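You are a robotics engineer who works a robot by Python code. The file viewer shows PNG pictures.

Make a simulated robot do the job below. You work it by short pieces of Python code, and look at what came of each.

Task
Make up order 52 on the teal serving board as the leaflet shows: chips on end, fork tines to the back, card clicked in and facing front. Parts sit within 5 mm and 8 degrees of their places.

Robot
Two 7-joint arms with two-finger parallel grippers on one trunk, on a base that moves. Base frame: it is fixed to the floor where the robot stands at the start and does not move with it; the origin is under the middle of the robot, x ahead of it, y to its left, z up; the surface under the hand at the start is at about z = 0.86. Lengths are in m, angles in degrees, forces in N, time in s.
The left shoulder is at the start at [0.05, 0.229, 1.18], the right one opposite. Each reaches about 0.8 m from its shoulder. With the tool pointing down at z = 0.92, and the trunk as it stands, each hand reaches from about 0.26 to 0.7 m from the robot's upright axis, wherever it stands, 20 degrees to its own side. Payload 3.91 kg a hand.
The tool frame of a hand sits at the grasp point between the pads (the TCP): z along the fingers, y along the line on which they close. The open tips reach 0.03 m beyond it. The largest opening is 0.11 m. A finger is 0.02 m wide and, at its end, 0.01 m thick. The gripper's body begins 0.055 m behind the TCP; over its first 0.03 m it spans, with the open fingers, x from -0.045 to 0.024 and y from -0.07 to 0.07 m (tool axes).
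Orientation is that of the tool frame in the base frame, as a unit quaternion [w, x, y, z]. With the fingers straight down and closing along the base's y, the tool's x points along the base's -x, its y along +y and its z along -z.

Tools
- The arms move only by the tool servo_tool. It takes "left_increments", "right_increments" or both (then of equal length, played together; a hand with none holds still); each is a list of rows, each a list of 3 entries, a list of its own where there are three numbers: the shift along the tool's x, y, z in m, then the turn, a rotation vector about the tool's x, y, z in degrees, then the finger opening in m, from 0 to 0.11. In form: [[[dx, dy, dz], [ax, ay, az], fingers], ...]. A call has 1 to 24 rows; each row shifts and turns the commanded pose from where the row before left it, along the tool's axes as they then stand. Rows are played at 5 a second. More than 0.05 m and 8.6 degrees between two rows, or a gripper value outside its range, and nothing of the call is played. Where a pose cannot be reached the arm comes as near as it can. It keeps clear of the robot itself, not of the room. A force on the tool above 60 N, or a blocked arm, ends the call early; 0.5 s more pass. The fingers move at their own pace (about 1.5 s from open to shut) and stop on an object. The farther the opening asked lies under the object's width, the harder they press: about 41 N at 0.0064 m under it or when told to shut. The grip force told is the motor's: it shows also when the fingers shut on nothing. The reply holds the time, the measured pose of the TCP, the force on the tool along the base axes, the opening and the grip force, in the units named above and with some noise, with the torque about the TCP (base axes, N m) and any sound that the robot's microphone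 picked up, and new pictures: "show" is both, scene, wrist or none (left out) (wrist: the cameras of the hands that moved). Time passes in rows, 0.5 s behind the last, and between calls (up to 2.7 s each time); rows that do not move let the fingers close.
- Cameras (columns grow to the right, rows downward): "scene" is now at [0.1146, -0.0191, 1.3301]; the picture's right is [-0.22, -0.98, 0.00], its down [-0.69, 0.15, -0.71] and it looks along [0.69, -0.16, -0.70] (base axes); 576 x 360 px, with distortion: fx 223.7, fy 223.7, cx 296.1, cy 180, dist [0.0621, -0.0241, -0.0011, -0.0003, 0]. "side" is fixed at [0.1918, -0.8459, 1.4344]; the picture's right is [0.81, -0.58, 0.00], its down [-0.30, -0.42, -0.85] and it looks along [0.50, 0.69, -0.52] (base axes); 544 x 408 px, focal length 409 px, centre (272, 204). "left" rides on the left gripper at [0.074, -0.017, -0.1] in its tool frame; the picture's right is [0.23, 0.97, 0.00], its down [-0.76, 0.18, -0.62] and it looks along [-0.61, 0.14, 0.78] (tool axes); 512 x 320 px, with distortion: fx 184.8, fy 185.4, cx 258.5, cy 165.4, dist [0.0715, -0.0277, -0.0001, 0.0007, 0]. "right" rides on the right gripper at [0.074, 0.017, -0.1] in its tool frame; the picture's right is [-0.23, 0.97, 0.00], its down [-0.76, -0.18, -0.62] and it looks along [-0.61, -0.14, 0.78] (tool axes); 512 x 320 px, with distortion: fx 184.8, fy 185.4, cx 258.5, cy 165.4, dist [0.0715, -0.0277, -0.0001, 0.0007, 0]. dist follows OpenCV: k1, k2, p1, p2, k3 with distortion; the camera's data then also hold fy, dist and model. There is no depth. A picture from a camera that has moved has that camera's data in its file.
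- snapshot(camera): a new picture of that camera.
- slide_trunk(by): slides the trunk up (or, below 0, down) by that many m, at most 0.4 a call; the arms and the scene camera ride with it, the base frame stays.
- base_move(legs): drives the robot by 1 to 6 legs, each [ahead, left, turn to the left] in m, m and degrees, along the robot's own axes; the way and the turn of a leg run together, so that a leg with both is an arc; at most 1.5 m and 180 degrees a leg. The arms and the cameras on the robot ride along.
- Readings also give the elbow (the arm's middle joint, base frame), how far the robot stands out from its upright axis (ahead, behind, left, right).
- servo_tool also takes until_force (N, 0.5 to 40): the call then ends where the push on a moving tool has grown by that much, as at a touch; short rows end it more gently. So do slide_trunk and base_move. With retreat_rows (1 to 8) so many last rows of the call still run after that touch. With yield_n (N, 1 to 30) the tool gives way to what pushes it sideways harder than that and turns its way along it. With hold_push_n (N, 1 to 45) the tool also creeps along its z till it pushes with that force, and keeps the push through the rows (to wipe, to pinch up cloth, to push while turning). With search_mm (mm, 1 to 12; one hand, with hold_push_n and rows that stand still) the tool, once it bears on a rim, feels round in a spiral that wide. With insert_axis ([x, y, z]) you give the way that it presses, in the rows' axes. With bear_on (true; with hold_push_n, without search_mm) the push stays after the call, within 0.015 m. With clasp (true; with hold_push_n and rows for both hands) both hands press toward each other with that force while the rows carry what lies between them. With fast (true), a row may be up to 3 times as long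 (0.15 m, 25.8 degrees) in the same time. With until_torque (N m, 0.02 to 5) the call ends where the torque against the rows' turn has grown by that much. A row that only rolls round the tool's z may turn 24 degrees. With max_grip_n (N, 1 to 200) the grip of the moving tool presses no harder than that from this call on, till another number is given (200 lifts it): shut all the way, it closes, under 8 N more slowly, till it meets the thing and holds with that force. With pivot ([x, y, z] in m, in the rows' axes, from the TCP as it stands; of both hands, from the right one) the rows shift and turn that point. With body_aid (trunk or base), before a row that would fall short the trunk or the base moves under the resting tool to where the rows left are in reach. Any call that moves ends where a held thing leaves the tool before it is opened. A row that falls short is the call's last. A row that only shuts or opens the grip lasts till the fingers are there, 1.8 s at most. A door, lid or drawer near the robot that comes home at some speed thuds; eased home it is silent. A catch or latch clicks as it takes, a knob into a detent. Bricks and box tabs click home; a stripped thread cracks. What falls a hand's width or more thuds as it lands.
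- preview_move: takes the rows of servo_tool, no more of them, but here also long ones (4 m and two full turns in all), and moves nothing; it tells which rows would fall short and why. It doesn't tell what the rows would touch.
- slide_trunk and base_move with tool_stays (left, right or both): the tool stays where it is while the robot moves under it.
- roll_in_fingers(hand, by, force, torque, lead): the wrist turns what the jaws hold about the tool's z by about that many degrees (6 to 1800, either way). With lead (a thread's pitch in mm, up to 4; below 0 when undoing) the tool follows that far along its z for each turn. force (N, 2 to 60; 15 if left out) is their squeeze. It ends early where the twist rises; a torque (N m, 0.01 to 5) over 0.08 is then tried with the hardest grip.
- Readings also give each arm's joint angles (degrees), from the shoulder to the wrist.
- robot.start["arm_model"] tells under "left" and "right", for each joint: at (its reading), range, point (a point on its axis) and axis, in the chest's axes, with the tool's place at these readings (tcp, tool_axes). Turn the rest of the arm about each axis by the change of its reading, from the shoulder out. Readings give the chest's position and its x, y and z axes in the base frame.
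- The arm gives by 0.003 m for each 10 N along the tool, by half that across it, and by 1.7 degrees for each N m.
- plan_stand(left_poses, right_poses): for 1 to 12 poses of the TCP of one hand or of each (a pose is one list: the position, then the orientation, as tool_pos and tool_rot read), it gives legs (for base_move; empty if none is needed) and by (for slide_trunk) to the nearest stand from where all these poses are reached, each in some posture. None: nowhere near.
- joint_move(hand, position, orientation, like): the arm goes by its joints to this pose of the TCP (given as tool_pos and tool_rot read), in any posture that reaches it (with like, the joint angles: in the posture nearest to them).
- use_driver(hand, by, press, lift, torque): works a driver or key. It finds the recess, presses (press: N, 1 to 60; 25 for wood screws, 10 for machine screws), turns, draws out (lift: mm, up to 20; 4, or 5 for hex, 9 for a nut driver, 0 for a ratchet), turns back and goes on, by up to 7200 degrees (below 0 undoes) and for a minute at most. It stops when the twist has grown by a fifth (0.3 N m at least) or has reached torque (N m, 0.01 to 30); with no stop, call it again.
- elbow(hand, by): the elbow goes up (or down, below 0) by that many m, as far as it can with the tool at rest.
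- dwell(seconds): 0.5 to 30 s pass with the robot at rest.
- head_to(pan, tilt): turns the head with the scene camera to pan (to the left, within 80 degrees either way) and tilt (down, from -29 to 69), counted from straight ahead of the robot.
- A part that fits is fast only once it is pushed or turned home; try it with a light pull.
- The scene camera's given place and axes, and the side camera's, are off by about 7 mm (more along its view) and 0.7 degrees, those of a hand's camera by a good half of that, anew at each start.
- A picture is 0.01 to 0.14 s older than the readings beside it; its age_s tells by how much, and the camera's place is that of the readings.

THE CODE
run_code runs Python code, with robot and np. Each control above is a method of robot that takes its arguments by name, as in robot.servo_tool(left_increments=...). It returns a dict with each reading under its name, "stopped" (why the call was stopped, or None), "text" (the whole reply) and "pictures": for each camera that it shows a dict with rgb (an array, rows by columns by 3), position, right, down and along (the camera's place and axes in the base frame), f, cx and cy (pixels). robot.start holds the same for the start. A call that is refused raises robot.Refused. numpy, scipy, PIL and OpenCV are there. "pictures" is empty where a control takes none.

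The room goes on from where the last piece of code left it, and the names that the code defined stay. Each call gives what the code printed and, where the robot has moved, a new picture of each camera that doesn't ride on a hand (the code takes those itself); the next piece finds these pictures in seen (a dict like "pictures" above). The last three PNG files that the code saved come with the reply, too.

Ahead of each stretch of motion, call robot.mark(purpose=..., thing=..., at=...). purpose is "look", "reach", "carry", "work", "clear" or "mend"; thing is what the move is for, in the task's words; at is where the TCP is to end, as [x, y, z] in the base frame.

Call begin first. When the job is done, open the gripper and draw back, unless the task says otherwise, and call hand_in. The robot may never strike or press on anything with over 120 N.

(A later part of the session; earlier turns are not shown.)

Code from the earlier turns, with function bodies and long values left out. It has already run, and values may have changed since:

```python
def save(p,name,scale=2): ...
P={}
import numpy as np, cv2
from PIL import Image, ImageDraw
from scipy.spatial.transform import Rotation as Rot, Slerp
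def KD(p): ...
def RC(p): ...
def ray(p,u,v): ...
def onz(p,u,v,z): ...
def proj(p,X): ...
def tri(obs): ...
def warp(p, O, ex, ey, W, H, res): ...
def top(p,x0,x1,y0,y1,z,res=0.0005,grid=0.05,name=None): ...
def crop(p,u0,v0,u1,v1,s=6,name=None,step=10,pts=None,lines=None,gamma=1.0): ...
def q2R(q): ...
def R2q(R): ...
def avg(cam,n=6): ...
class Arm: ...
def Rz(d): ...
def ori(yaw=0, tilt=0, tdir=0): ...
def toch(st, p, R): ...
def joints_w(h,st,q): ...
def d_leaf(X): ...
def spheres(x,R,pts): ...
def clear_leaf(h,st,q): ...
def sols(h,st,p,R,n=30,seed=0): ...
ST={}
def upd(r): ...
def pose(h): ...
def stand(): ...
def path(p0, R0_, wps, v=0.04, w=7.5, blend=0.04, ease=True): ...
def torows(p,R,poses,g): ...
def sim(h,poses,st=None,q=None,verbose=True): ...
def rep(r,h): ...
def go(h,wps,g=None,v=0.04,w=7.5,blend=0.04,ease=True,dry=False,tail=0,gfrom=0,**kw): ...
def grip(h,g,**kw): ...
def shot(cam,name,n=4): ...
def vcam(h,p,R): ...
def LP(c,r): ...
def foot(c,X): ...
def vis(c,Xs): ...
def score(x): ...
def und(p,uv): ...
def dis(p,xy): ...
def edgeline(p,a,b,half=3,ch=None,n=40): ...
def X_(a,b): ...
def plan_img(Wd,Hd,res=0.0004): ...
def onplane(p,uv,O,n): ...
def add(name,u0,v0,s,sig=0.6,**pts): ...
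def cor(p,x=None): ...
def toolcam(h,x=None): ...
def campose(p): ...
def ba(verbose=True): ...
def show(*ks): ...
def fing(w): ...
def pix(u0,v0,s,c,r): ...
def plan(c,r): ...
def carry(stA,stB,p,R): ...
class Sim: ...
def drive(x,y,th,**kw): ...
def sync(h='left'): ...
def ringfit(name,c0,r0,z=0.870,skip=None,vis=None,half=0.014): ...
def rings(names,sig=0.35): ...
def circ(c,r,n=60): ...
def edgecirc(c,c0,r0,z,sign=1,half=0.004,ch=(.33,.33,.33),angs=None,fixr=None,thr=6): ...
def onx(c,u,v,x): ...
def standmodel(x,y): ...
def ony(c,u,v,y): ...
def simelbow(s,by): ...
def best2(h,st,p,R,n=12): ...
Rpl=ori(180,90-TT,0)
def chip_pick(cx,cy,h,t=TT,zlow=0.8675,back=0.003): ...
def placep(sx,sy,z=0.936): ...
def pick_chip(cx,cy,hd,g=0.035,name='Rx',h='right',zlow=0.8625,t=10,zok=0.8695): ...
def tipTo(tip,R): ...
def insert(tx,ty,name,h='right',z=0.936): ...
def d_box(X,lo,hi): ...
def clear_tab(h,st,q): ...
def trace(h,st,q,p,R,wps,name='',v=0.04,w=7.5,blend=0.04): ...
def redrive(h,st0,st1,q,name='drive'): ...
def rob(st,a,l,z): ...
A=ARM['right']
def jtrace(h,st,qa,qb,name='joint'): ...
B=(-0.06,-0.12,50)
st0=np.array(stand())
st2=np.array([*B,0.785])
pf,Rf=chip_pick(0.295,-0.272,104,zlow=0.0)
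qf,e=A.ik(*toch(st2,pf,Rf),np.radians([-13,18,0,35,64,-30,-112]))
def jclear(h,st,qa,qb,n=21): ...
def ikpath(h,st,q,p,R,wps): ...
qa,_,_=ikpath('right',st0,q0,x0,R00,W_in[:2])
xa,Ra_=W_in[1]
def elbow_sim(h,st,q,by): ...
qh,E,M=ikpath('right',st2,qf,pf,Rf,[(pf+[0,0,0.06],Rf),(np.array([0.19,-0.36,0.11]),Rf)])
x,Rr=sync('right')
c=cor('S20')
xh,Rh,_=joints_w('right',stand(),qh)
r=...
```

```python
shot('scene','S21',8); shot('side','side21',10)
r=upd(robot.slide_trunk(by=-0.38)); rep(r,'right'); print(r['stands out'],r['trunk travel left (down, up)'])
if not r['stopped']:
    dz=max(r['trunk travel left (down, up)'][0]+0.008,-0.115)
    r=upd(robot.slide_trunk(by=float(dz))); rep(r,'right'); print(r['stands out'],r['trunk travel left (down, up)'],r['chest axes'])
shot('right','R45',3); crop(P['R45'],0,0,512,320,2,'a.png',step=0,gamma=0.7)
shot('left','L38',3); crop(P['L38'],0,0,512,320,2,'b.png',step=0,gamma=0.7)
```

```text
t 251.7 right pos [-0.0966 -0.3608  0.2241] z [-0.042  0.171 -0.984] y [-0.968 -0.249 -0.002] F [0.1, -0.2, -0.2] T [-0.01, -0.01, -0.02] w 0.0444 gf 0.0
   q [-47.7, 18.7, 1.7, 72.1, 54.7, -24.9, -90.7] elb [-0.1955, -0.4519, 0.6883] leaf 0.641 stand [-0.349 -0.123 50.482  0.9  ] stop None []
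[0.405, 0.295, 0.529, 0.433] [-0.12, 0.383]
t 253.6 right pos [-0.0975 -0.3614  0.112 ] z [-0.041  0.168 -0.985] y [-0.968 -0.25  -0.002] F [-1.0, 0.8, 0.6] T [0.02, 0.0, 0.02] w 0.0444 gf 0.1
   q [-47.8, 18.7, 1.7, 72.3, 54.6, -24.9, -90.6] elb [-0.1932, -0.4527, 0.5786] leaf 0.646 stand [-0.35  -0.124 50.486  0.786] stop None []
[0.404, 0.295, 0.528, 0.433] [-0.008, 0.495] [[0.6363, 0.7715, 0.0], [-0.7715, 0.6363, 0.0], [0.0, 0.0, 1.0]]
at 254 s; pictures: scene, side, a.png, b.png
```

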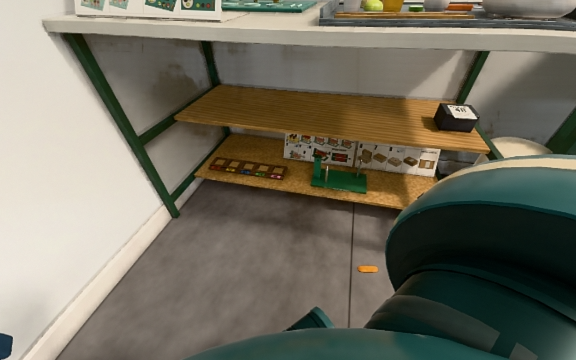

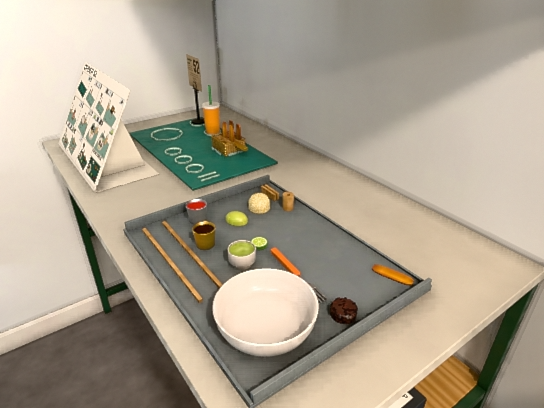

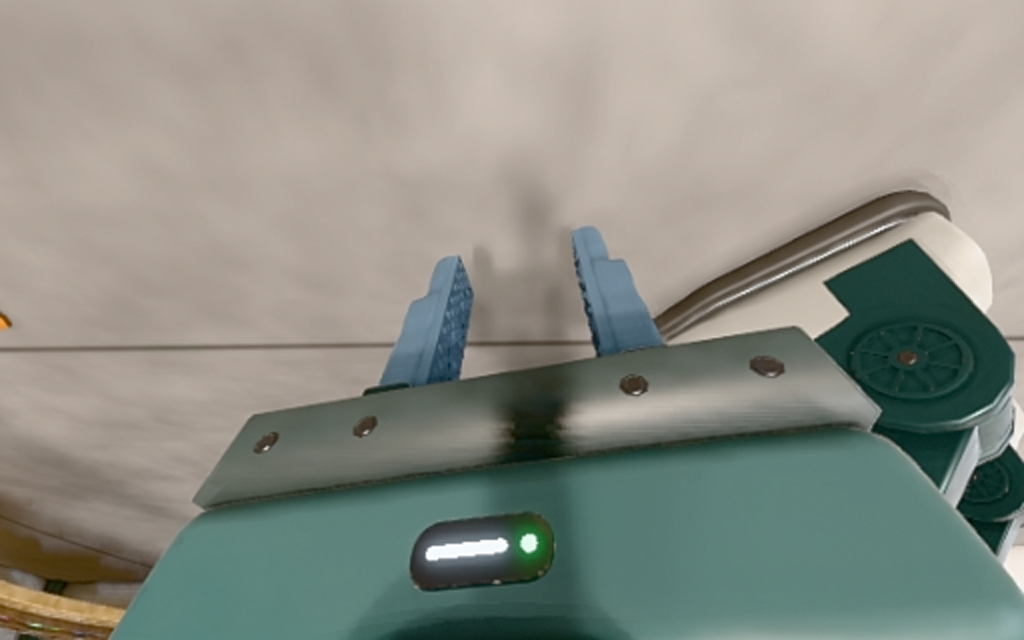

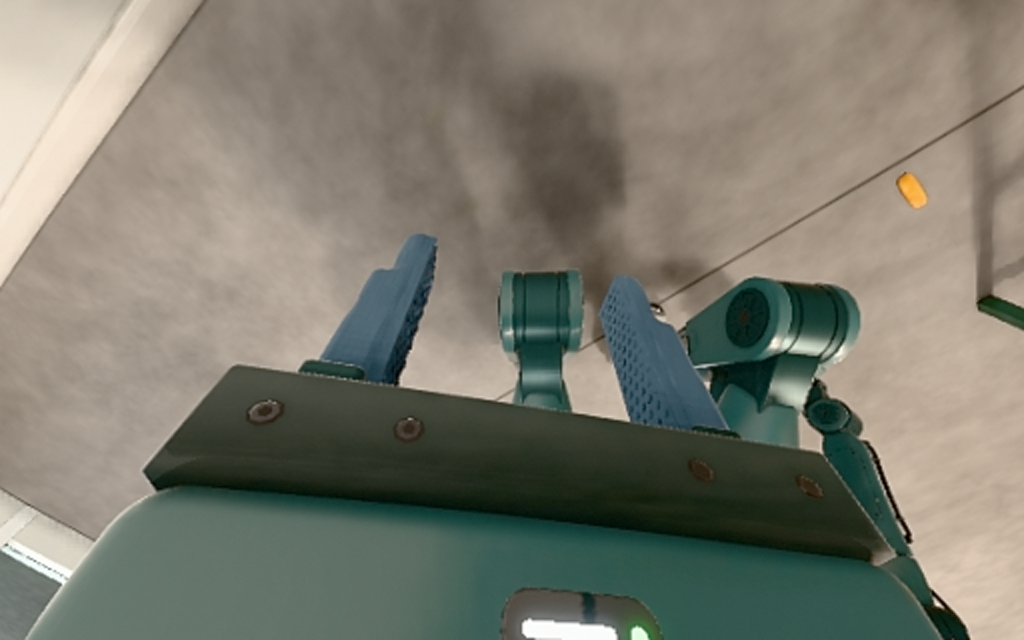

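```python
r=drive(-0.068,-0.12,50); rep(r,'right')
x,Rr=sync('right')
shot('right','R46',4); crop(P['R46'],0,0,512,320,2,'a.png',step=0,gamma=0.7)
top(cor('R46'),0.2,0.38,-0.36,-0.18,0.003,res=0.00025,grid=0.02,name='b.png')
```

```text
t 256.1 left pos [0.0083 0.2473 0.6948] z [ 0.102  0.141 -0.985] y [ 0.641 -0.767 -0.043] F [-0.4, -0.4, -0.1] T [0.02, -0.02, -0.01] w 0.0698 gf 0.0
   q [85.0, 51.5, -61.6, 136.4, -84.4, 108.8, 73.5] elb [-0.246, 0.3753, 0.78] leaf 0.280 stand [-0.064 -0.117 49.539  0.788] stop None []
   xyh [-0.0639, -0.1169, 49.6] out [0.405, 0.295, 0.528, 0.433]
t 256.1 right pos [ 0.1856 -0.3591  0.1118] z [-0.039  0.17  -0.985] y [-0.972 -0.235 -0.002] F [1.5, 0.4, 0.3] T [-0.02, -0.01, 0.03] w 0.0444 gf 0.0
   q [-47.7, 18.7, 1.6, 72.1, 54.7, -24.8, -90.7] elb [0.0885, -0.4498, 0.5744] leaf 0.473 stand [-0.064 -0.117 49.539  0.788] stop None []
at 256 s; pictures: scene, side, a.png, b.png
```

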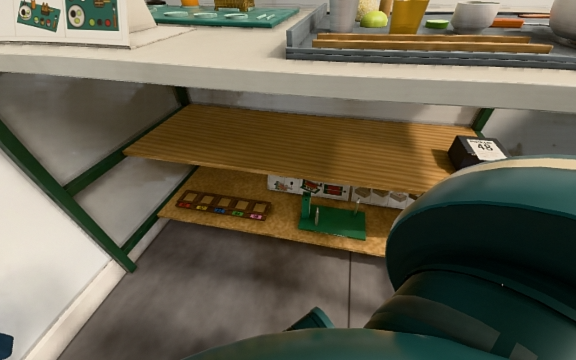

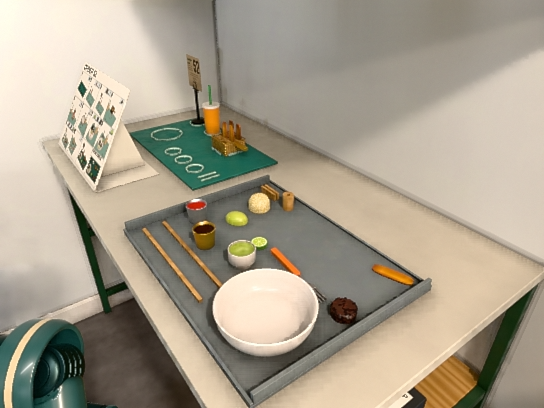

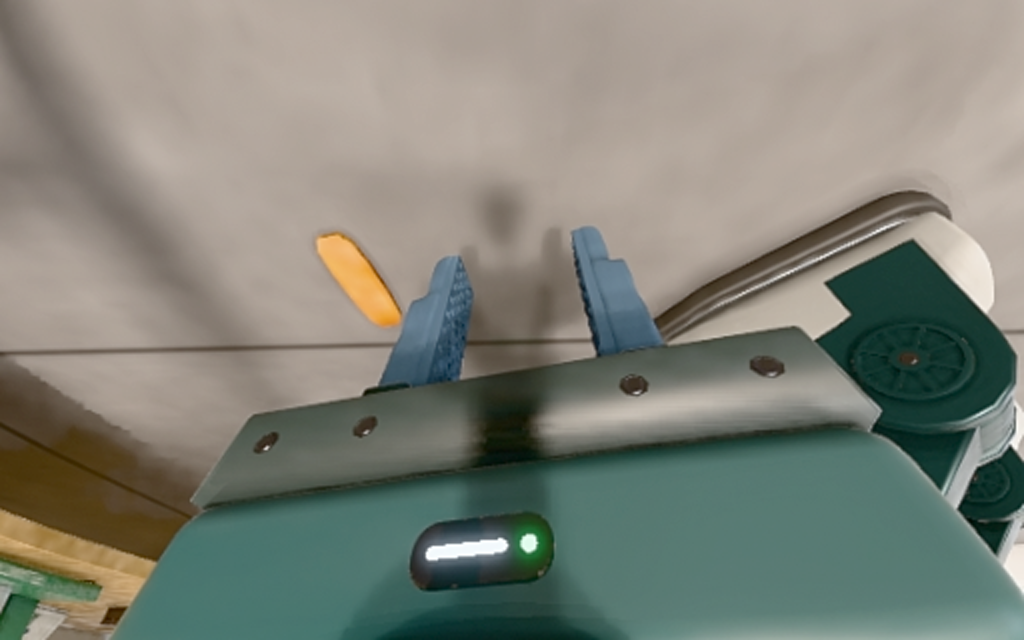

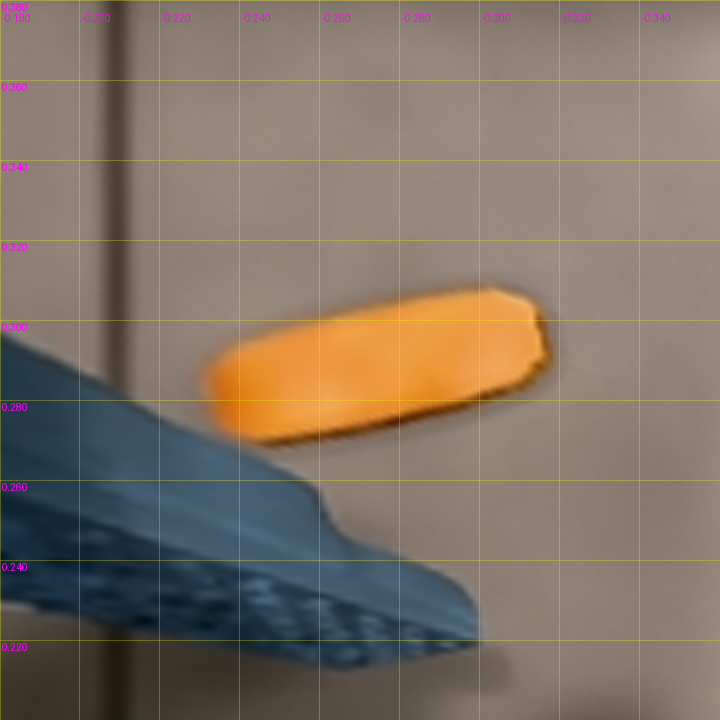

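```python
ph,Rh=chip_pick(0.2885,-0.274,102,zlow=0.025,back=0.001)
x,Rr=sync('right')
W=[(ph+[-0.015,-0.01,0.035],Rh),(ph,Rh)]
go('right',W+[chip_pick(0.2885,-0.274,102,zlow=-0.004,back=0.001)],v=0.025,dry=True)
r=go('right',W,v=0.025,g=0.04)
x,Rr=sync('right'); print(x)
shot('right','R47',4); top(cor('R47'),0.24,0.34,-0.34,-0.21,0.003,res=0.00015,grid=0.01,name='b.png')
```

```text
sim n 9 err 0.0002 marg 20 leaf 0.473 q [ -12.   17.    0.   30.   68.  -26. -112.] elbow [ 0.185 -0.319  0.494]
every row is in reach
t 258.8 right pos [ 0.2896 -0.2812  0.0582] z [-0.032  0.169 -0.985] y [-0.978 -0.21  -0.004] F [0.2, -0.4, -0.6] T [0.03, 0.0, 0.02] w 0.0403 gf 0.0
   q [-22.1, 20.1, -1.7, 49.8, 56.3, -29.9, -92.7] elb [0.1664, -0.3662, 0.5089] leaf 0.473 stand [-0.064 -0.117 49.539  0.788] stop None ["right joints allow a turn about the tool's z of: [20.0, -100.0]"]
   miss mm [-0.2 -1.1  1.9] deg 0.28
[ 0.28970035 -0.28168233  0.05682287]
at 259 s; pictures: scene, side, b.png
```

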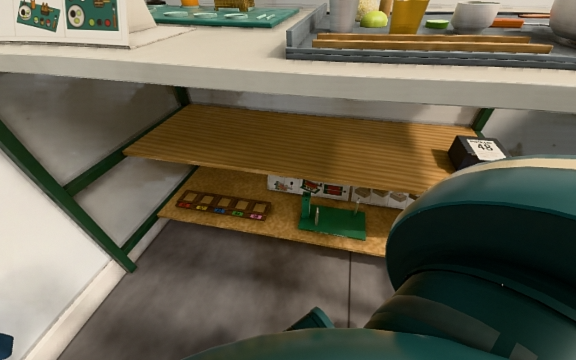

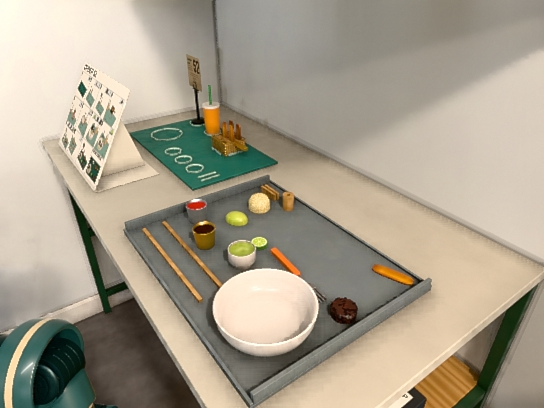

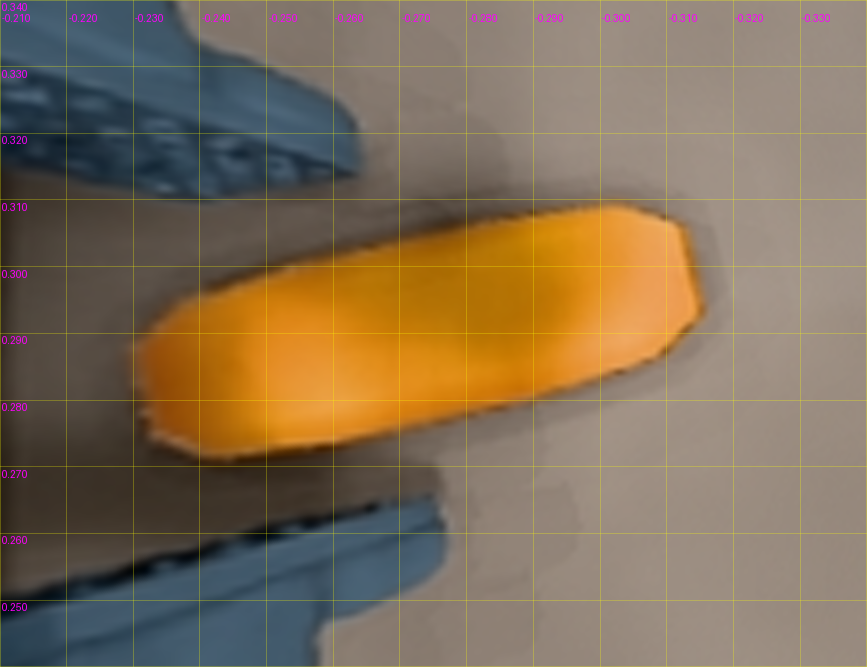

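```python
def pick_chip2(cx,cy,hd,zfl,g=0.038,name='Rx',h='right',t=5,tol=0.003):
    p,R=chip_pick(cx,cy,hd,t=t,zlow=zfl-0.005,back=-0.003)
    x,Rr=sync(h)
    W=[(p+[0,0,0.016],R),(p,R)] if x[2]>p[2]+0.02 else [(p,R)]
    r=go(h,W,g=g,v=0.005,until_force=2.0,blend=0.004,max_grip_n=5)
    x,Rr=sync(h); lc=x+Rr@[0.01,0,0.03]; print('tcp',x,'low corner',lc)
    if lc[2]>zfl+tol or not r['stopped']:
        print('CHECK'); shot(h,name,4); crop(P[name],180,50,360,200,5,'a.png'); return False
    r=grip(h,0.0,max_grip_n=5)
    shot(h,name,4); crop(P[name],180,50,360,200,5,'a.png')
    return 0.025<r[h+'_width']<0.031
ok=pick_chip2(0.2903,-0.2726,102.5,0.0,name='R48'); print(ok)
```

```text
t 261.3 right pos [ 0.2886 -0.2697  0.0314] z [-0.017  0.083 -0.996] y [-0.977 -0.212 -0.001] F [0.3, -0.3, 0.1] T [0.0, -0.02, 0.01] w 0.0394 gf 0.1
   q [-13.6, 20.3, -13.8, 38.6, 51.1, -23.9, -81.0] elb [0.1887, -0.3315, 0.4982] leaf 0.473 stand [-0.064 -0.117 49.539  0.788] stop stopped in row 9 (right hand): the force on the tool passed its limit at 78 N (the readings are from after the stop); the commanded pose is now the measured one ["right joints allow a turn about the tool's z of: [0.0, -210.0]", 'stops so far: 1, the hardest at 78 N', 'stopped in row 9 (right hand): the force on the tool passed its limit at 78 N (the readings are from after the stop); the commanded pose is now the measured one']
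   miss mm [-1.6  2.5  5.6] deg 0.26
tcp [ 0.28877237 -0.27040787  0.02958383] low corner [ 0.29033483 -0.27767988 -0.00115176]
t 263.0 right pos [ 0.2884 -0.2701  0.0313] z [-0.017  0.083 -0.996] y [-0.977 -0.212 -0.001] F [0.3, -0.5, 0.4] T [-0.01, 0.0, -0.01] w 0.0278 gf 5.4
   q [-13.6, 20.3, -13.8, 38.5, 51.3, -23.9, -81.2] elb [0.1887, -0.3315, 0.4982] leaf 0.473 stand [-0.064 -0.117 49.539  0.788] stop None ["right joints allow a turn about the tool's z of: [0.0, -210.0]", 'stops so far: 1, the hardest at 78 N']
True
at 263 s; hardest force stop 78 N; pictures: scene, side, a.png
```

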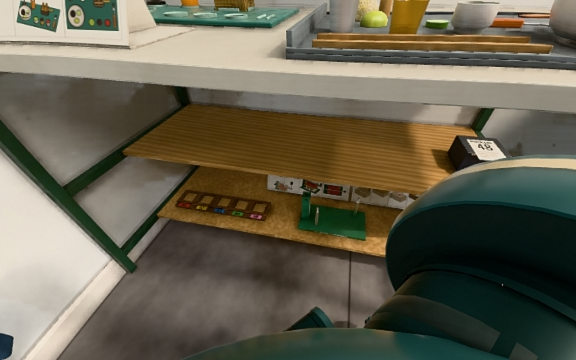

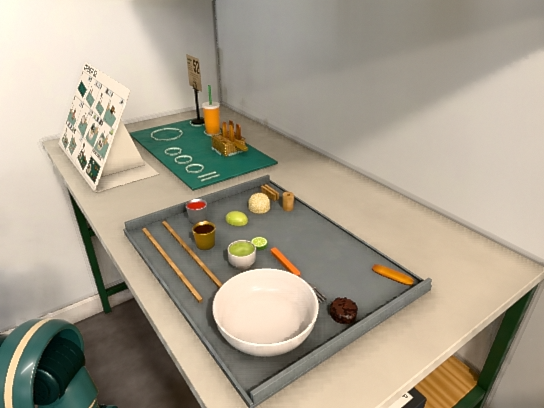

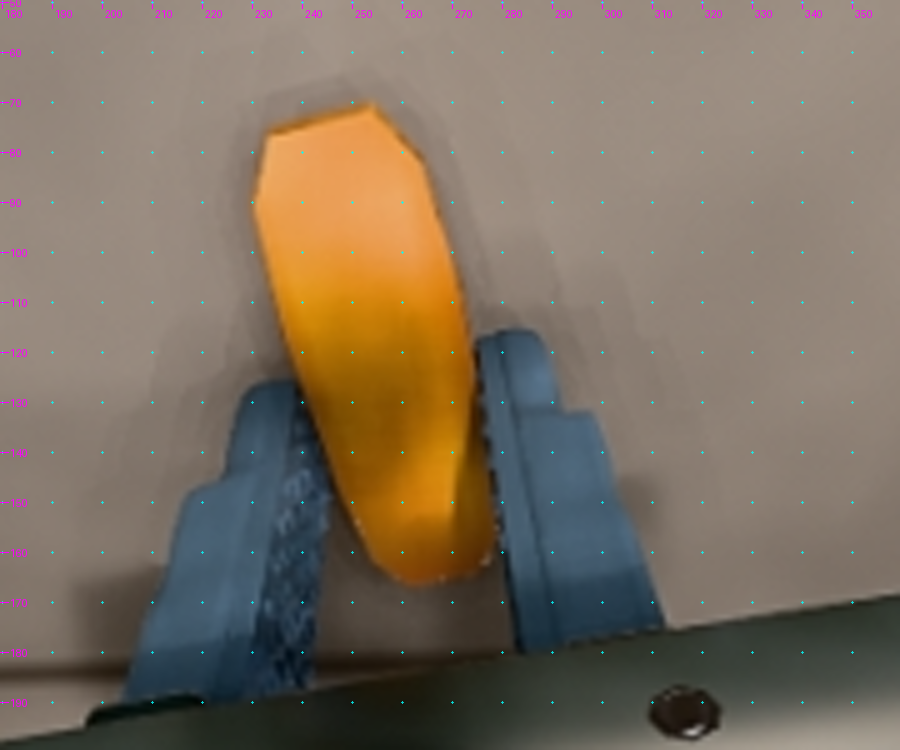

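```python
robot.mark(purpose='carry',thing='chip',at=[0.763,0.285,0.935])
x,Rr=sync('right')
r=go('right',[(x+[-0.004,-0.004,0.06],None)],v=0.012)
x,Rr=sync('right')
shot('right','R49',4)
a=crop(P['R48'],222,60,292,175,8,step=10); b=crop(P['R49'],222,60,292,175,8,step=10)
im=Image.new('RGB',(a.width*2,a.height)); im.paste(a,(0,0)); im.paste(b,(a.width,0)); im.save('a.png')
```

```text
t 264.7 right pos [ 0.2851 -0.2746  0.0913] z [-0.017  0.083 -0.996] y [-0.977 -0.212 -0.001] F [-1.0, -0.5, -0.3] T [-0.02, 0.01, 0.02] w 0.0278 gf 4.7
   q [-28.8, 25.6, -9.0, 67.1, 37.0, -34.3, -62.0] elb [0.1647, -0.4017, 0.5307] leaf 0.473 stand [-0.064 -0.117 49.539  0.788] stop None ["right joints allow a turn about the tool's z of: [40.0, -210.0]", 'stops so far: 1, the hardest at 78 N']
   miss mm [0.5 0.1 1.8] deg 0.15
at 265 s; pictures: scene, side, a.png
```

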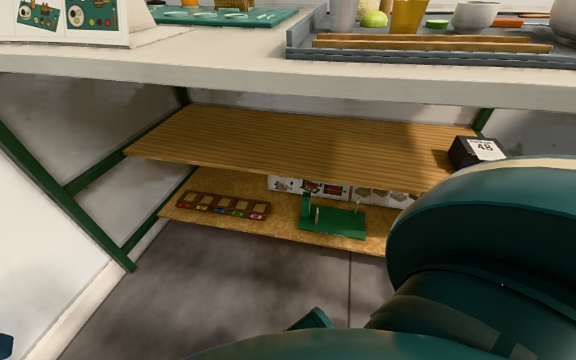

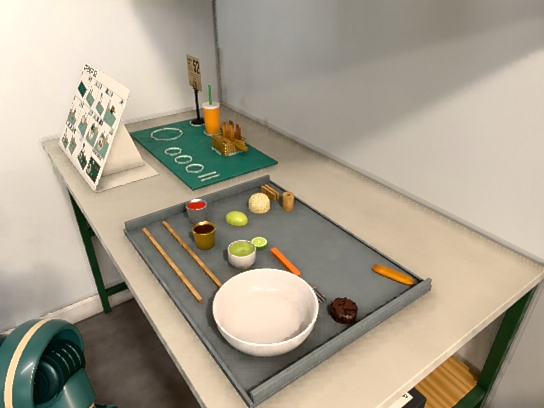

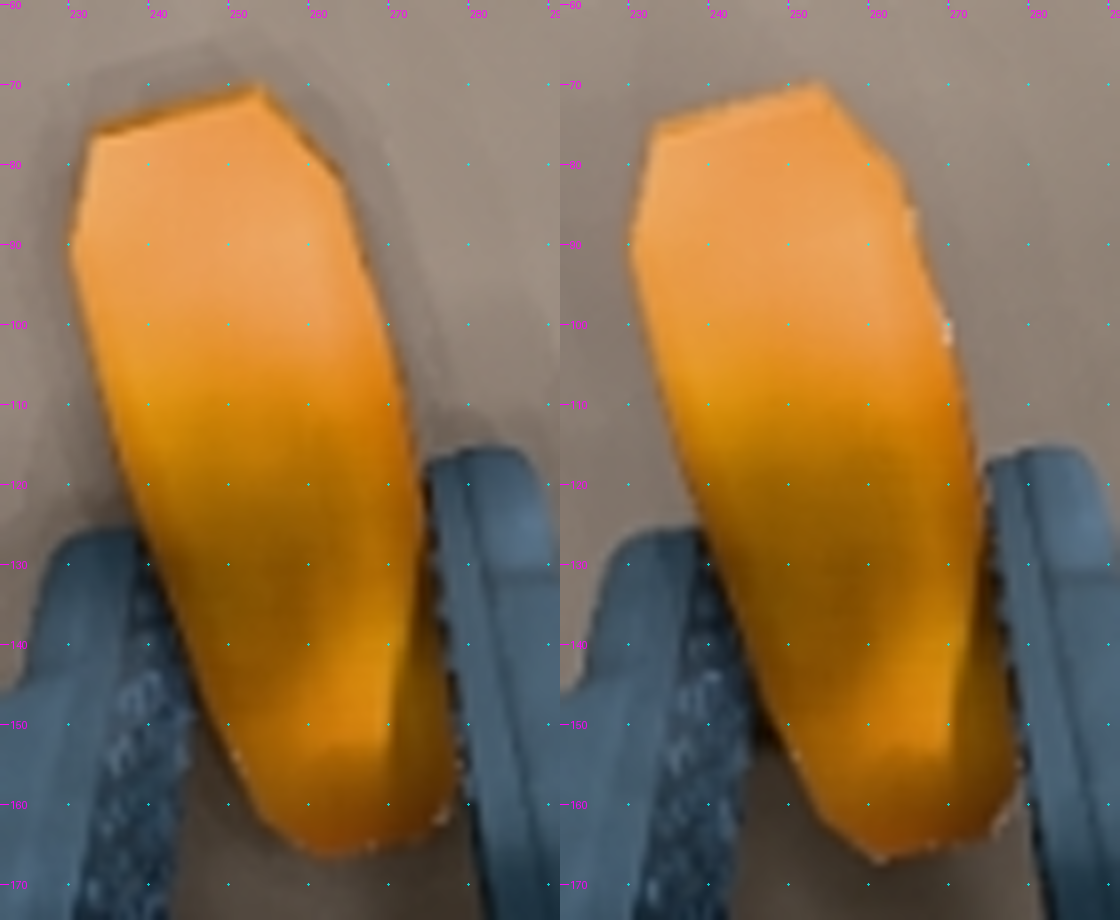

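```python
r=drive(-0.33,-0.06,40); rep(r,'right')
if 0.026<r['right_width']<0.03:
    r=upd(robot.slide_trunk(by=0.38)); rep(r,'right')
    r=upd(robot.slide_trunk(by=float(1.26-stand()[3]))); rep(r,'right'); print(r['trunk travel left (down, up)'])
sync('right'); shot('right','R50',4); crop(P['R50'],180,50,360,200,5,'a.png')
```

```text
t 267.4 left pos [-0.2041  0.2897  0.6933] z [ 0.124  0.122 -0.985] y [ 0.509 -0.86  -0.043] F [0.4, -0.2, 0.3] T [0.0, -0.01, 0.0] w 0.0698 gf 0.0
   q [85.0, 51.5, -61.6, 136.4, -84.5, 108.8, 73.5] elb [-0.4364, 0.4566, 0.7777] leaf 0.486 stand [-0.333 -0.058 40.384  0.786] stop None ['stops so far: 1, the hardest at 78 N']
   xyh [-0.3336, -0.0597, 40.5] out [0.405, 0.295, 0.529, 0.447]
t 267.4 right pos [-0.014  -0.2708  0.0914] z [-0.005  0.085 -0.996] y [-0.999 -0.052  0.001] F [0.1, -0.4, -0.2] T [-0.01, -0.04, 0.03] w 0.0278 gf 4.9
   q [-28.8, 25.7, -9.1, 67.0, 37.1, -34.3, -62.1] elb [-0.1501, -0.3807, 0.5329] leaf 0.630 stand [-0.333 -0.058 40.384  0.786] stop None ['stops so far: 1, the hardest at 78 N']
t 272.6 right pos [-0.0134 -0.2706  0.4707] z [-0.005  0.085 -0.996] y [-0.999 -0.052  0.001] F [0.3, -0.7, 0.0] T [0.0, 0.03, 0.03] w 0.0278 gf 5.5
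   q [-28.7, 25.6, -9.1, 66.9, 37.1, -34.2, -62.1] elb [-0.1519, -0.3763, 0.9097] leaf 0.629 stand [-0.332 -0.06  40.376  1.166] stop None ['stops so far: 1, the hardest at 78 N']
t 274.3 right pos [-0.0135 -0.2714  0.564 ] z [-0.005  0.085 -0.996] y [-0.999 -0.052  0.001] F [-0.4, -0.2, -0.6] T [-0.01, -0.01, 0.05] w 0.0278 gf 4.9
   q [-28.6, 25.5, -9.0, 66.7, 37.2, -34.2, -62.3] elb [-0.1522, -0.3766, 1.0041] leaf 0.600 stand [-0.333 -0.059 40.376  1.26 ] stop None ['stops so far: 1, the hardest at 78 N']
[-0.481, 0.022]
at 274 s; pictures: scene, side, a.png
```

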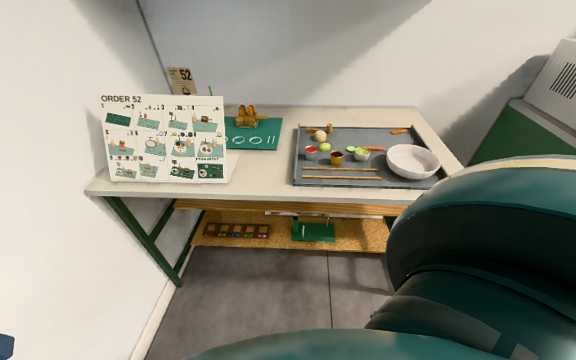

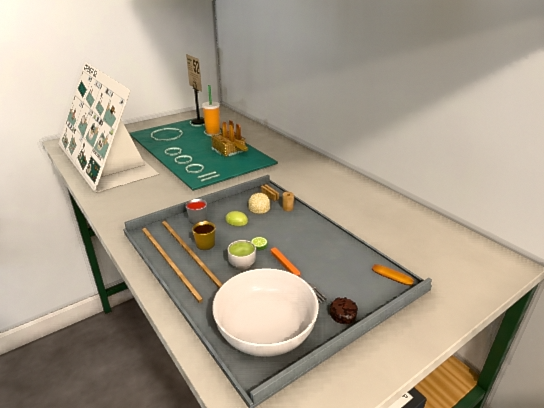

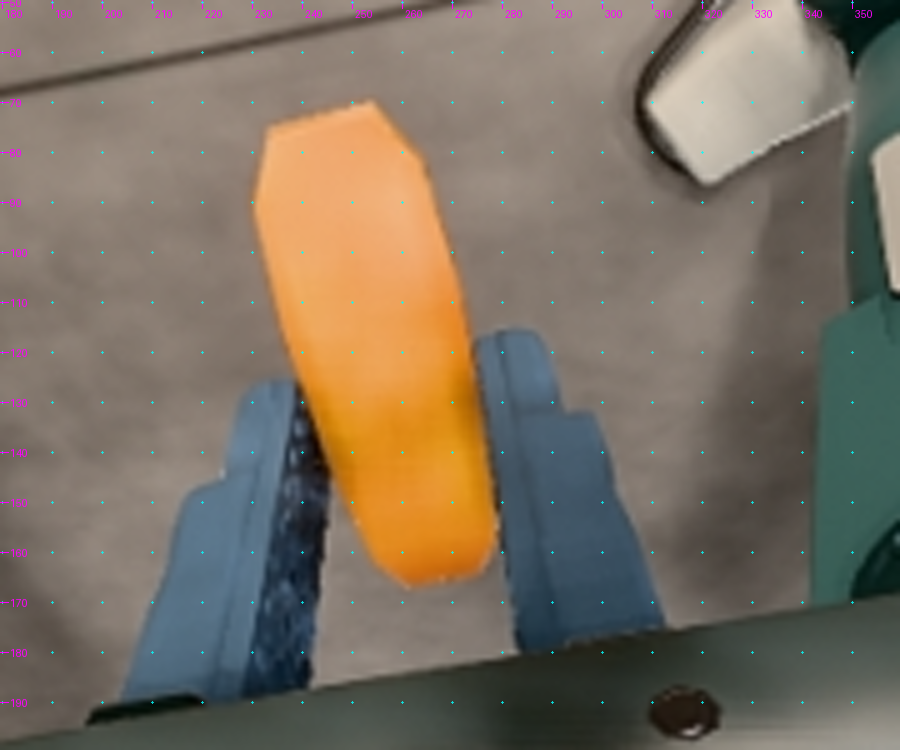

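```python
shot('scene','S22',8)
top(cor('side21'),0.68,0.84,-0.56,-0.40,0.869,res=0.0002,grid=0.01,name='a.png')
Rpl5=ori(180,85,0)
S=np.array([0.098,0.025,39,stand()[3]])
pr,Rq=np.array([0.67,0.06,1.02]),ori(180,58,0)
qr,e=A.ik(*toch(S,pr,Rq),np.radians([59,68,-88,127,23,-88,-75])); print(np.degrees(qr).round(0),e)
print('joint path',np.round(jclear('right',np.array(stand()),np.radians(ST['right_joint angles']),qr),3))
q,x,Rr=trace('right',S,qr,pr,Rq,[(np.array([0.755,0.24,0.985]),ori(180,83,0)),(np.array([0.763,0.285,0.975]),Rpl5),(np.array([0.763,0.285,0.934]),Rpl5)],'FL',blend=0.02)
q1,x1,R1=trace('right',S,q,x,Rr,[(x+[-0.025,0,0.018],Rpl5),(np.array([0.715,0.17,0.985]),ori(180,72,0))],'out',blend=0.02)
# A: long wrist roll, same stand
p6,R6=chip_pick(0.765,-0.475,-70,t=5,back=-0.003)
q,x,Rr=trace('right',S,q1,x1,R1,[(np.array([0.70,-0.05,1.02]),ori(130,30,0)),(np.array([0.72,-0.25,1.0]),ori(30,0,0)),(p6+[0,0.02,0.06],R6),(p6,R6)],'c6 A')
# B: side step
for by in (-0.06,-0.09,-0.12):
    S2=S.copy(); S2[1]=by
    x,Rr=redrive('right',S,S2,q1)
    p6,R6=chip_pick(0.765,-0.475,110,t=5,back=-0.003)
    q,x,Rr=trace('right',S2,q1,x,Rr,[(np.array([0.72,-0.2,1.02]),ori(150,20,0)),(p6+[0,0.02,0.06],R6),(p6,R6)],'c6 B')
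```

```text
[ 62.  61. -88. 124.  11. -96. -74.] 0.00015770458111089475
joint path [0.064 0.306 0.143]
FL       n 9 err 0.0001 marg 19 table 0.031 leaf 0.038 q [ 59.   6. -96.  39. -15. -76. -61.] elb [0.496 0.036 1.101] rob [ 0.32 -0.24 -0.16]
out      n 6 err 0.0001 marg 21 table 0.041 leaf 0.029 q [ 61.  38. -91.  95.  -5. -94. -71.] elb [ 0.566 -0.114  1.136] rob [ 0.28 -0.4  -0.12]
c6 A     n 39 err 0.0001 marg 11 table -0.002 leaf 0.047 q [ 40.  74. -81.  13. 123. -66.  42.] elb [ 0.52  -0.304  1.181] rob [ 0.12 -0.52 -0.08]
drive    right table 0.099 tcp [0.715 0.085 0.985]
c6 B     n 18 err 0.0001 marg 21 table -0.002 leaf 0.129 q [  48.   81.  -87.   37.  125.  -65. -125.] elb [ 0.511 -0.411  1.216] rob [ 0.1  -0.53 -0.04]
drive    right table 0.099 tcp [0.715 0.055 0.985]
c6 B     n 18 err 0.0001 marg 21 table -0.002 leaf 0.156 q [  47.   83.  -84.   46.  119.  -64. -118.] elb [ 0.506 -0.448  1.224] rob [ 0.09 -0.53 -0.04]
drive    right table 0.099 tcp [0.715 0.025 0.985]
c6 B     n 18 err 0.0001 marg 21 table -0.002 leaf 0.183 q [  46.   84.  -80.   52.  114.  -63. -111.] elb [ 0.504 -0.48   1.227] rob [ 0.09 -0.54 -0.03]
at 274 s; pictures: a.png
```

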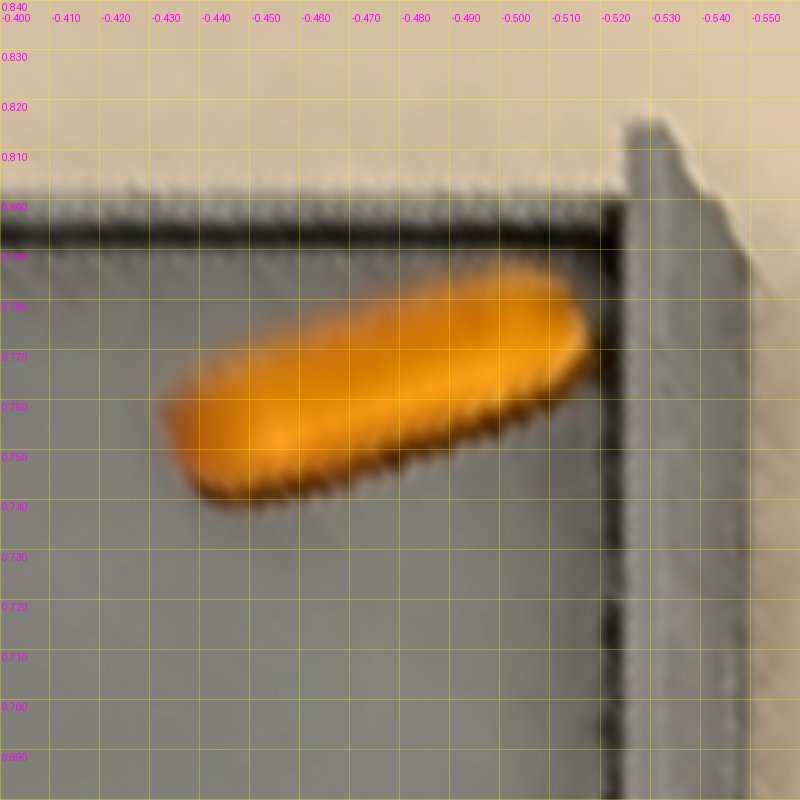

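```python
c=cor('side20'); st=P['side20']['st']
for uv in [(45.5,240),(38,227),(20,215),(74,270),(85,290),(101,335),(128,365)]:
    o,d=ray(c,*uv); t=np.dot(np.array(st[:2])-o[:2],d[:2])/np.dot(d[:2],d[:2]); X=o+t*d
    print(uv,'closest',X.round(3),'r %.3f'%np.linalg.norm(X[:2]-st[:2]))
for S in [np.array([0.098,-0.035,39,1.18]),np.array([0.098,-0.03,39,1.19])]:
    print(S)
    pr,Rq=np.array([0.67,0.0,1.02]),ori(180,58,0)
    qr,e=A.ik(*toch(S,pr,Rq),np.radians([59,68,-88,127,23,-88,-75])); print(np.degrees(qr).round(0),e)
    sc=np.array(stand()); sc[3]=S[3]
    print('joint path',np.round(jclear('right',np.array(stand()),np.radians(ST['right_joint angles']),qr),3))
    q,x,Rr=trace('right',S,qr,pr,Rq,[(np.array([0.755,0.24,0.985]),ori(180,83,0)),(np.array([0.763,0.285,0.975]),Rpl5),(np.array([0.763,0.285,0.934]),Rpl5)],'FL',blend=0.02)
    q1,x1,R1=trace('right',S,q,x,Rr,[(x+[-0.025,0,0.018],Rpl5),(np.array([0.715,0.17,0.985]),ori(180,72,0))],'out',blend=0.02)
    p6,R6=chip_pick(0.764,-0.475,107,t=5,back=-0.003)
    q,x,Rr=trace('right',S,q1,x1,R1,[(np.array([0.72,-0.2,1.02]),ori(150,20,0)),(p6+[0,0.02,0.06],R6),(p6,R6)],'c6 B')
    q,x,Rr=trace('right',S,q,x,Rr,[(p6+[0,0.01,0.06],R6),(np.array([0.72,-0.2,1.02]),ori(150,20,0)),(np.array([0.745,0.18,0.99]),ori(180,80,0)),(np.array([0.763,0.244,0.975]),Rpl5),(np.array([0.763,0.244,0.934]),Rpl5)],'FR',blend=0.02)
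```

```text
(45.5, 240) closest [0.212 0.027 0.895] r 0.112
(38, 227) closest [0.207 0.027 0.931] r 0.107
(20, 215) closest [0.184 0.03  0.969] r 0.084
(74, 270) closest [0.246 0.02  0.797] r 0.146
(85, 290) closest [0.255 0.018 0.731] r 0.156
(101, 335) closest [0.258 0.017 0.57 ] r 0.159
(128, 365) closest [0.3   0.003 0.429] r 0.202
[ 9.80e-02 -3.50e-02  3.90e+01  1.18e+00]
[  71.   63.  -82.  129.   21. -102.  -81.] 9.949481125726703e-07
joint path [0.057 0.306 0.17 ]
FL       n 10 err 0.0002 marg 13 table 0.031 leaf 0.042 q [ 68.  -1. -95.  33.  -9. -75. -70.] elb [0.486 0.019 1.061] rob [ 0.34 -0.2  -0.12]
out      n 6 err 0.0001 marg 17 table 0.041 leaf 0.029 q [ 70.  30. -88.  92.   2. -98. -80.] elb [ 0.572 -0.125  1.088] rob [ 0.31 -0.37 -0.09]
c6 B     n 19 err 0.0001 marg 15 table -0.002 leaf 0.055 q [  55.   90.  -82.   41.  115.  -75. -121.] elb [ 0.491 -0.41   1.17 ] rob [ 0.07 -0.54 -0.01]
FR       n 22 err 0.0001 marg 17 table 0.020 leaf 0.055 q [ 65.  11. -90.  52. -14. -82. -72.] elb [ 0.523 -0.035  1.051] rob [ 0.33 -0.27 -0.13]
[ 9.80e-02 -3.00e-02  3.90e+01  1.19e+00]
[  70.   64.  -82.  130.   20. -101.  -80.] 7.238485842319162e-07
joint path [0.059 0.306 0.167]
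FL       n 10 err 0.0002 marg 13 table 0.031 leaf 0.042 q [ 67.  -1. -95.  33. -10. -75. -69.] elb [0.486 0.021 1.066] rob [ 0.33 -0.2  -0.12]
out      n 6 err 0.0001 marg 17 table 0.041 leaf 0.029 q [ 69.  31. -88.  92.   1. -98. -79.] elb [ 0.571 -0.124  1.093] rob [ 0.31 -0.37 -0.1 ]
c6 B     n 19 err 0.0001 marg 16 table -0.002 leaf 0.055 q [  54.   88.  -83.   39.  117.  -74. -123.] elb [ 0.495 -0.401  1.175] rob [ 0.08 -0.54 -0.02]
FR       n 22 err 0.0001 marg 18 table 0.020 leaf 0.055 q [ 64.  11. -91.  52. -15. -82. -71.] elb [ 0.522 -0.033  1.056] rob [ 0.33 -0.27 -0.13]
at 274 s; pictures: none, as the robot has not moved
```

```python
S=np.array([0.098,-0.03,39,1.19])
r=upd(robot.slide_trunk(by=float(1.19-stand()[3]))); rep(r,'right')
pr,Rq=np.array([0.67,0.0,1.02]),ori(180,58,0)
qr,e=A.ik(*toch(S,pr,Rq),np.radians([59,68,-88,127,23,-88,-75]))
xh,Rh,_=joints_w('right',stand(),qr); print(xh,np.round(jclear('right',np.array(stand()),np.radians(ST['right_joint angles']),qr),3))
r=upd(robot.joint_move(hand='right',position=xh.tolist(),orientation=[float(a) for a in R2q(Rot.from_matrix(Rh))],like=np.degrees(qr).tolist())); rep(r,'right')
sync('right'); shot('right','R51',4); crop(P['R51'],180,50,360,200,5,'a.png')
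```

```text
t 275.7 right pos [-0.0135 -0.2714  0.4952] z [-0.005  0.085 -0.996] y [-0.999 -0.052  0.001] F [0.2, 0.2, -0.1] T [0.01, 0.02, 0.06] w 0.0278 gf 4.9
   q [-28.8, 25.7, -9.0, 67.1, 37.1, -34.3, -62.1] elb [-0.155, -0.3765, 0.9337] leaf 0.622 stand [-0.334 -0.059 40.376  1.19 ] stop None ['stops so far: 1, the hardest at 78 N']
[ 0.23741385 -0.01566994  1.02050013] [0.049 0.307 0.167]
t 279.5 right pos [ 0.2363 -0.0161  1.0211] z [ 0.848  0.022 -0.53 ] y [ 0.024 -1.    -0.003] F [-0.2, 0.5, -0.8] T [0.0, -0.04, -0.02] w 0.0278 gf 5.0
   q [68.6, 64.0, -81.0, 130.0, 19.5, -101.1, -80.4] elb [0.1385, -0.3141, 1.1374] leaf 0.258 stand [-0.334 -0.059 40.376  1.189] stop None ['stops so far: 1, the hardest at 78 N']
at 280 s; pictures: scene, side, a.png
```

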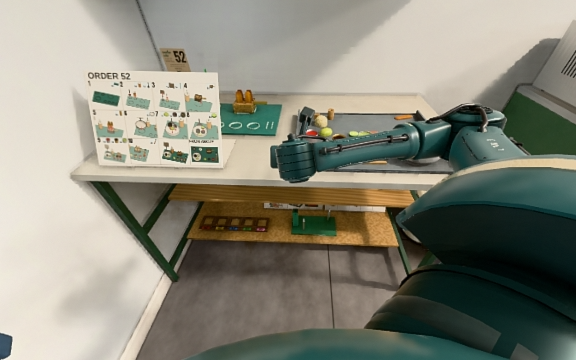

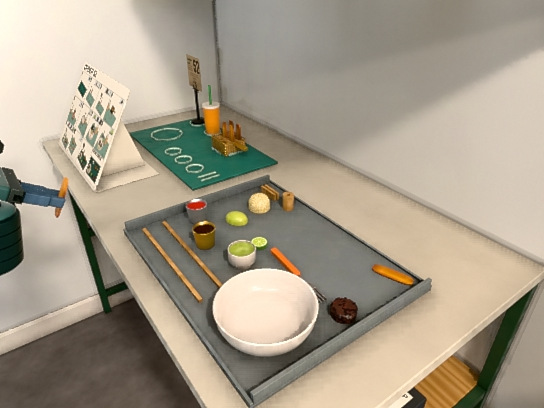

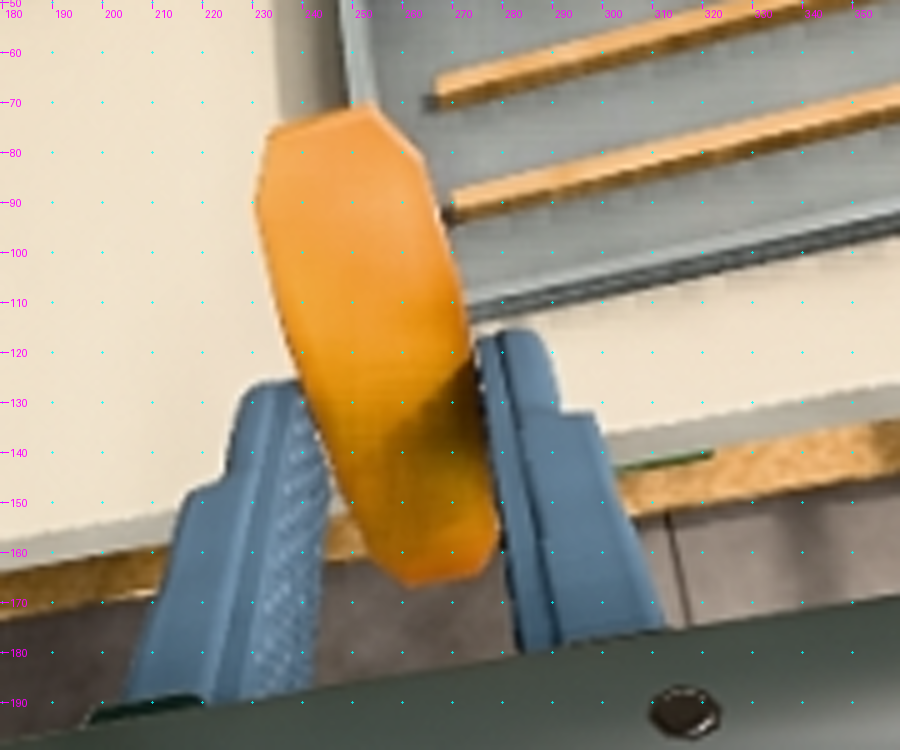

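```python
r=drive(0.098,-0.03,39); rep(r,'right')
x,Rr=sync('right')
W=[(np.array([0.752,0.235,0.988]),ori(180,83,0)),(np.array([0.762,0.285,0.98]),Rpl5),(np.array([0.762,0.285,0.962]),Rpl5)]
go('right',W+[(np.array([0.763,0.285,0.934]),Rpl5)],v=0.033,w=6.5,blend=0.02,dry=True)
```

```text
t 282.6 left pos [0.235  0.3129 1.0977] z [ 0.125  0.119 -0.985] y [ 0.492 -0.87  -0.043] F [-0.3, 1.0, -0.2] T [-0.04, 0.0, 0.01] w 0.0698 gf 0.1
   q [85.3, 51.4, -61.6, 136.3, -84.2, 108.9, 73.5] elb [0.0105, 0.4848, 1.1796] leaf 0.179 stand [ 9.90e-02 -3.40e-02  3.92e+01  1.19e+00] stop None ['stops so far: 1, the hardest at 78 N']
   xyh [0.1, -0.0322, 39.3] out [0.501, 0.295, 0.528, 0.56]
t 282.6 right pos [ 0.6682 -0.0021  1.0201] z [ 0.849  0.003 -0.528] y [ 0.002 -1.    -0.003] F [-0.1, 0.0, 0.3] T [0.02, 0.01, -0.02] w 0.0278 gf 5.3
   q [68.6, 64.0, -80.9, 129.9, 19.5, -101.0, -80.4] elb [0.5649, -0.2984, 1.138] leaf 0.176 stand [ 9.90e-02 -3.40e-02  3.92e+01  1.19e+00] stop None ['stops so far: 1, the hardest at 78 N']
sim n 12 err 0.0001 marg 13 leaf 0.041 q [ 66.  -2. -94.  31. -11. -74. -69.] elbow [0.483 0.022 1.065]
every row is in reach
at 283 s; pictures: scene, side
```

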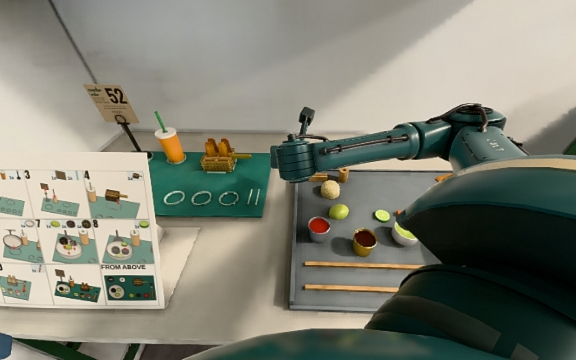

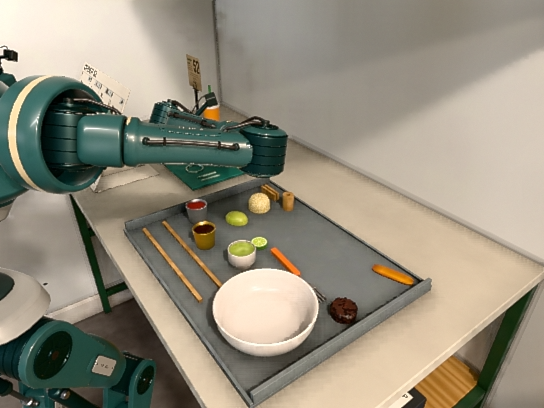

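```python
sync('right')
r=go('right',W,v=0.033,w=6.5,blend=0.02)
x,Rr=sync('right'); print(x,Rr.round(3))
shot('right','R52',6); crop(P['R52'],170,60,365,200,5,'a.png')
top(cor('R52'),0.76,0.84,0.20,0.34,0.910,res=0.00016,grid=0.01,name='b.png')
shot('side','side22',10); crop(P['side22'],150,90,260,170,9,'c.png')
```

```text
t 285.4 right pos [0.7623 0.2863 0.9636] z [ 0.997 -0.001 -0.083] y [-0.001 -1.     0.001] F [-0.4, -0.2, 0.0] T [-0.01, 0.0, 0.02] w 0.0278 gf 4.7
   q [69.1, 1.7, -92.8, 39.5, -9.8, -78.4, -72.6] elb [0.5028, 0.0127, 1.0765] leaf 0.054 stand [ 1.000e-01 -3.400e-02  3.920e+01  1.188e+00] stop None ["right joints allow a turn about the tool's z of: [260.0, -110.0]", 'stops so far: 1, the hardest at 78 N']
   miss mm [0.3 1.3 1.6] deg 0.25
[0.76300853 0.28545788 0.96349369] [[ 0.085  0.     0.996]
 [ 0.002 -1.     0.   ]
 [ 0.996  0.002 -0.085]]
at 285 s; pictures: scene, side, a.png, b.png, c.png
```

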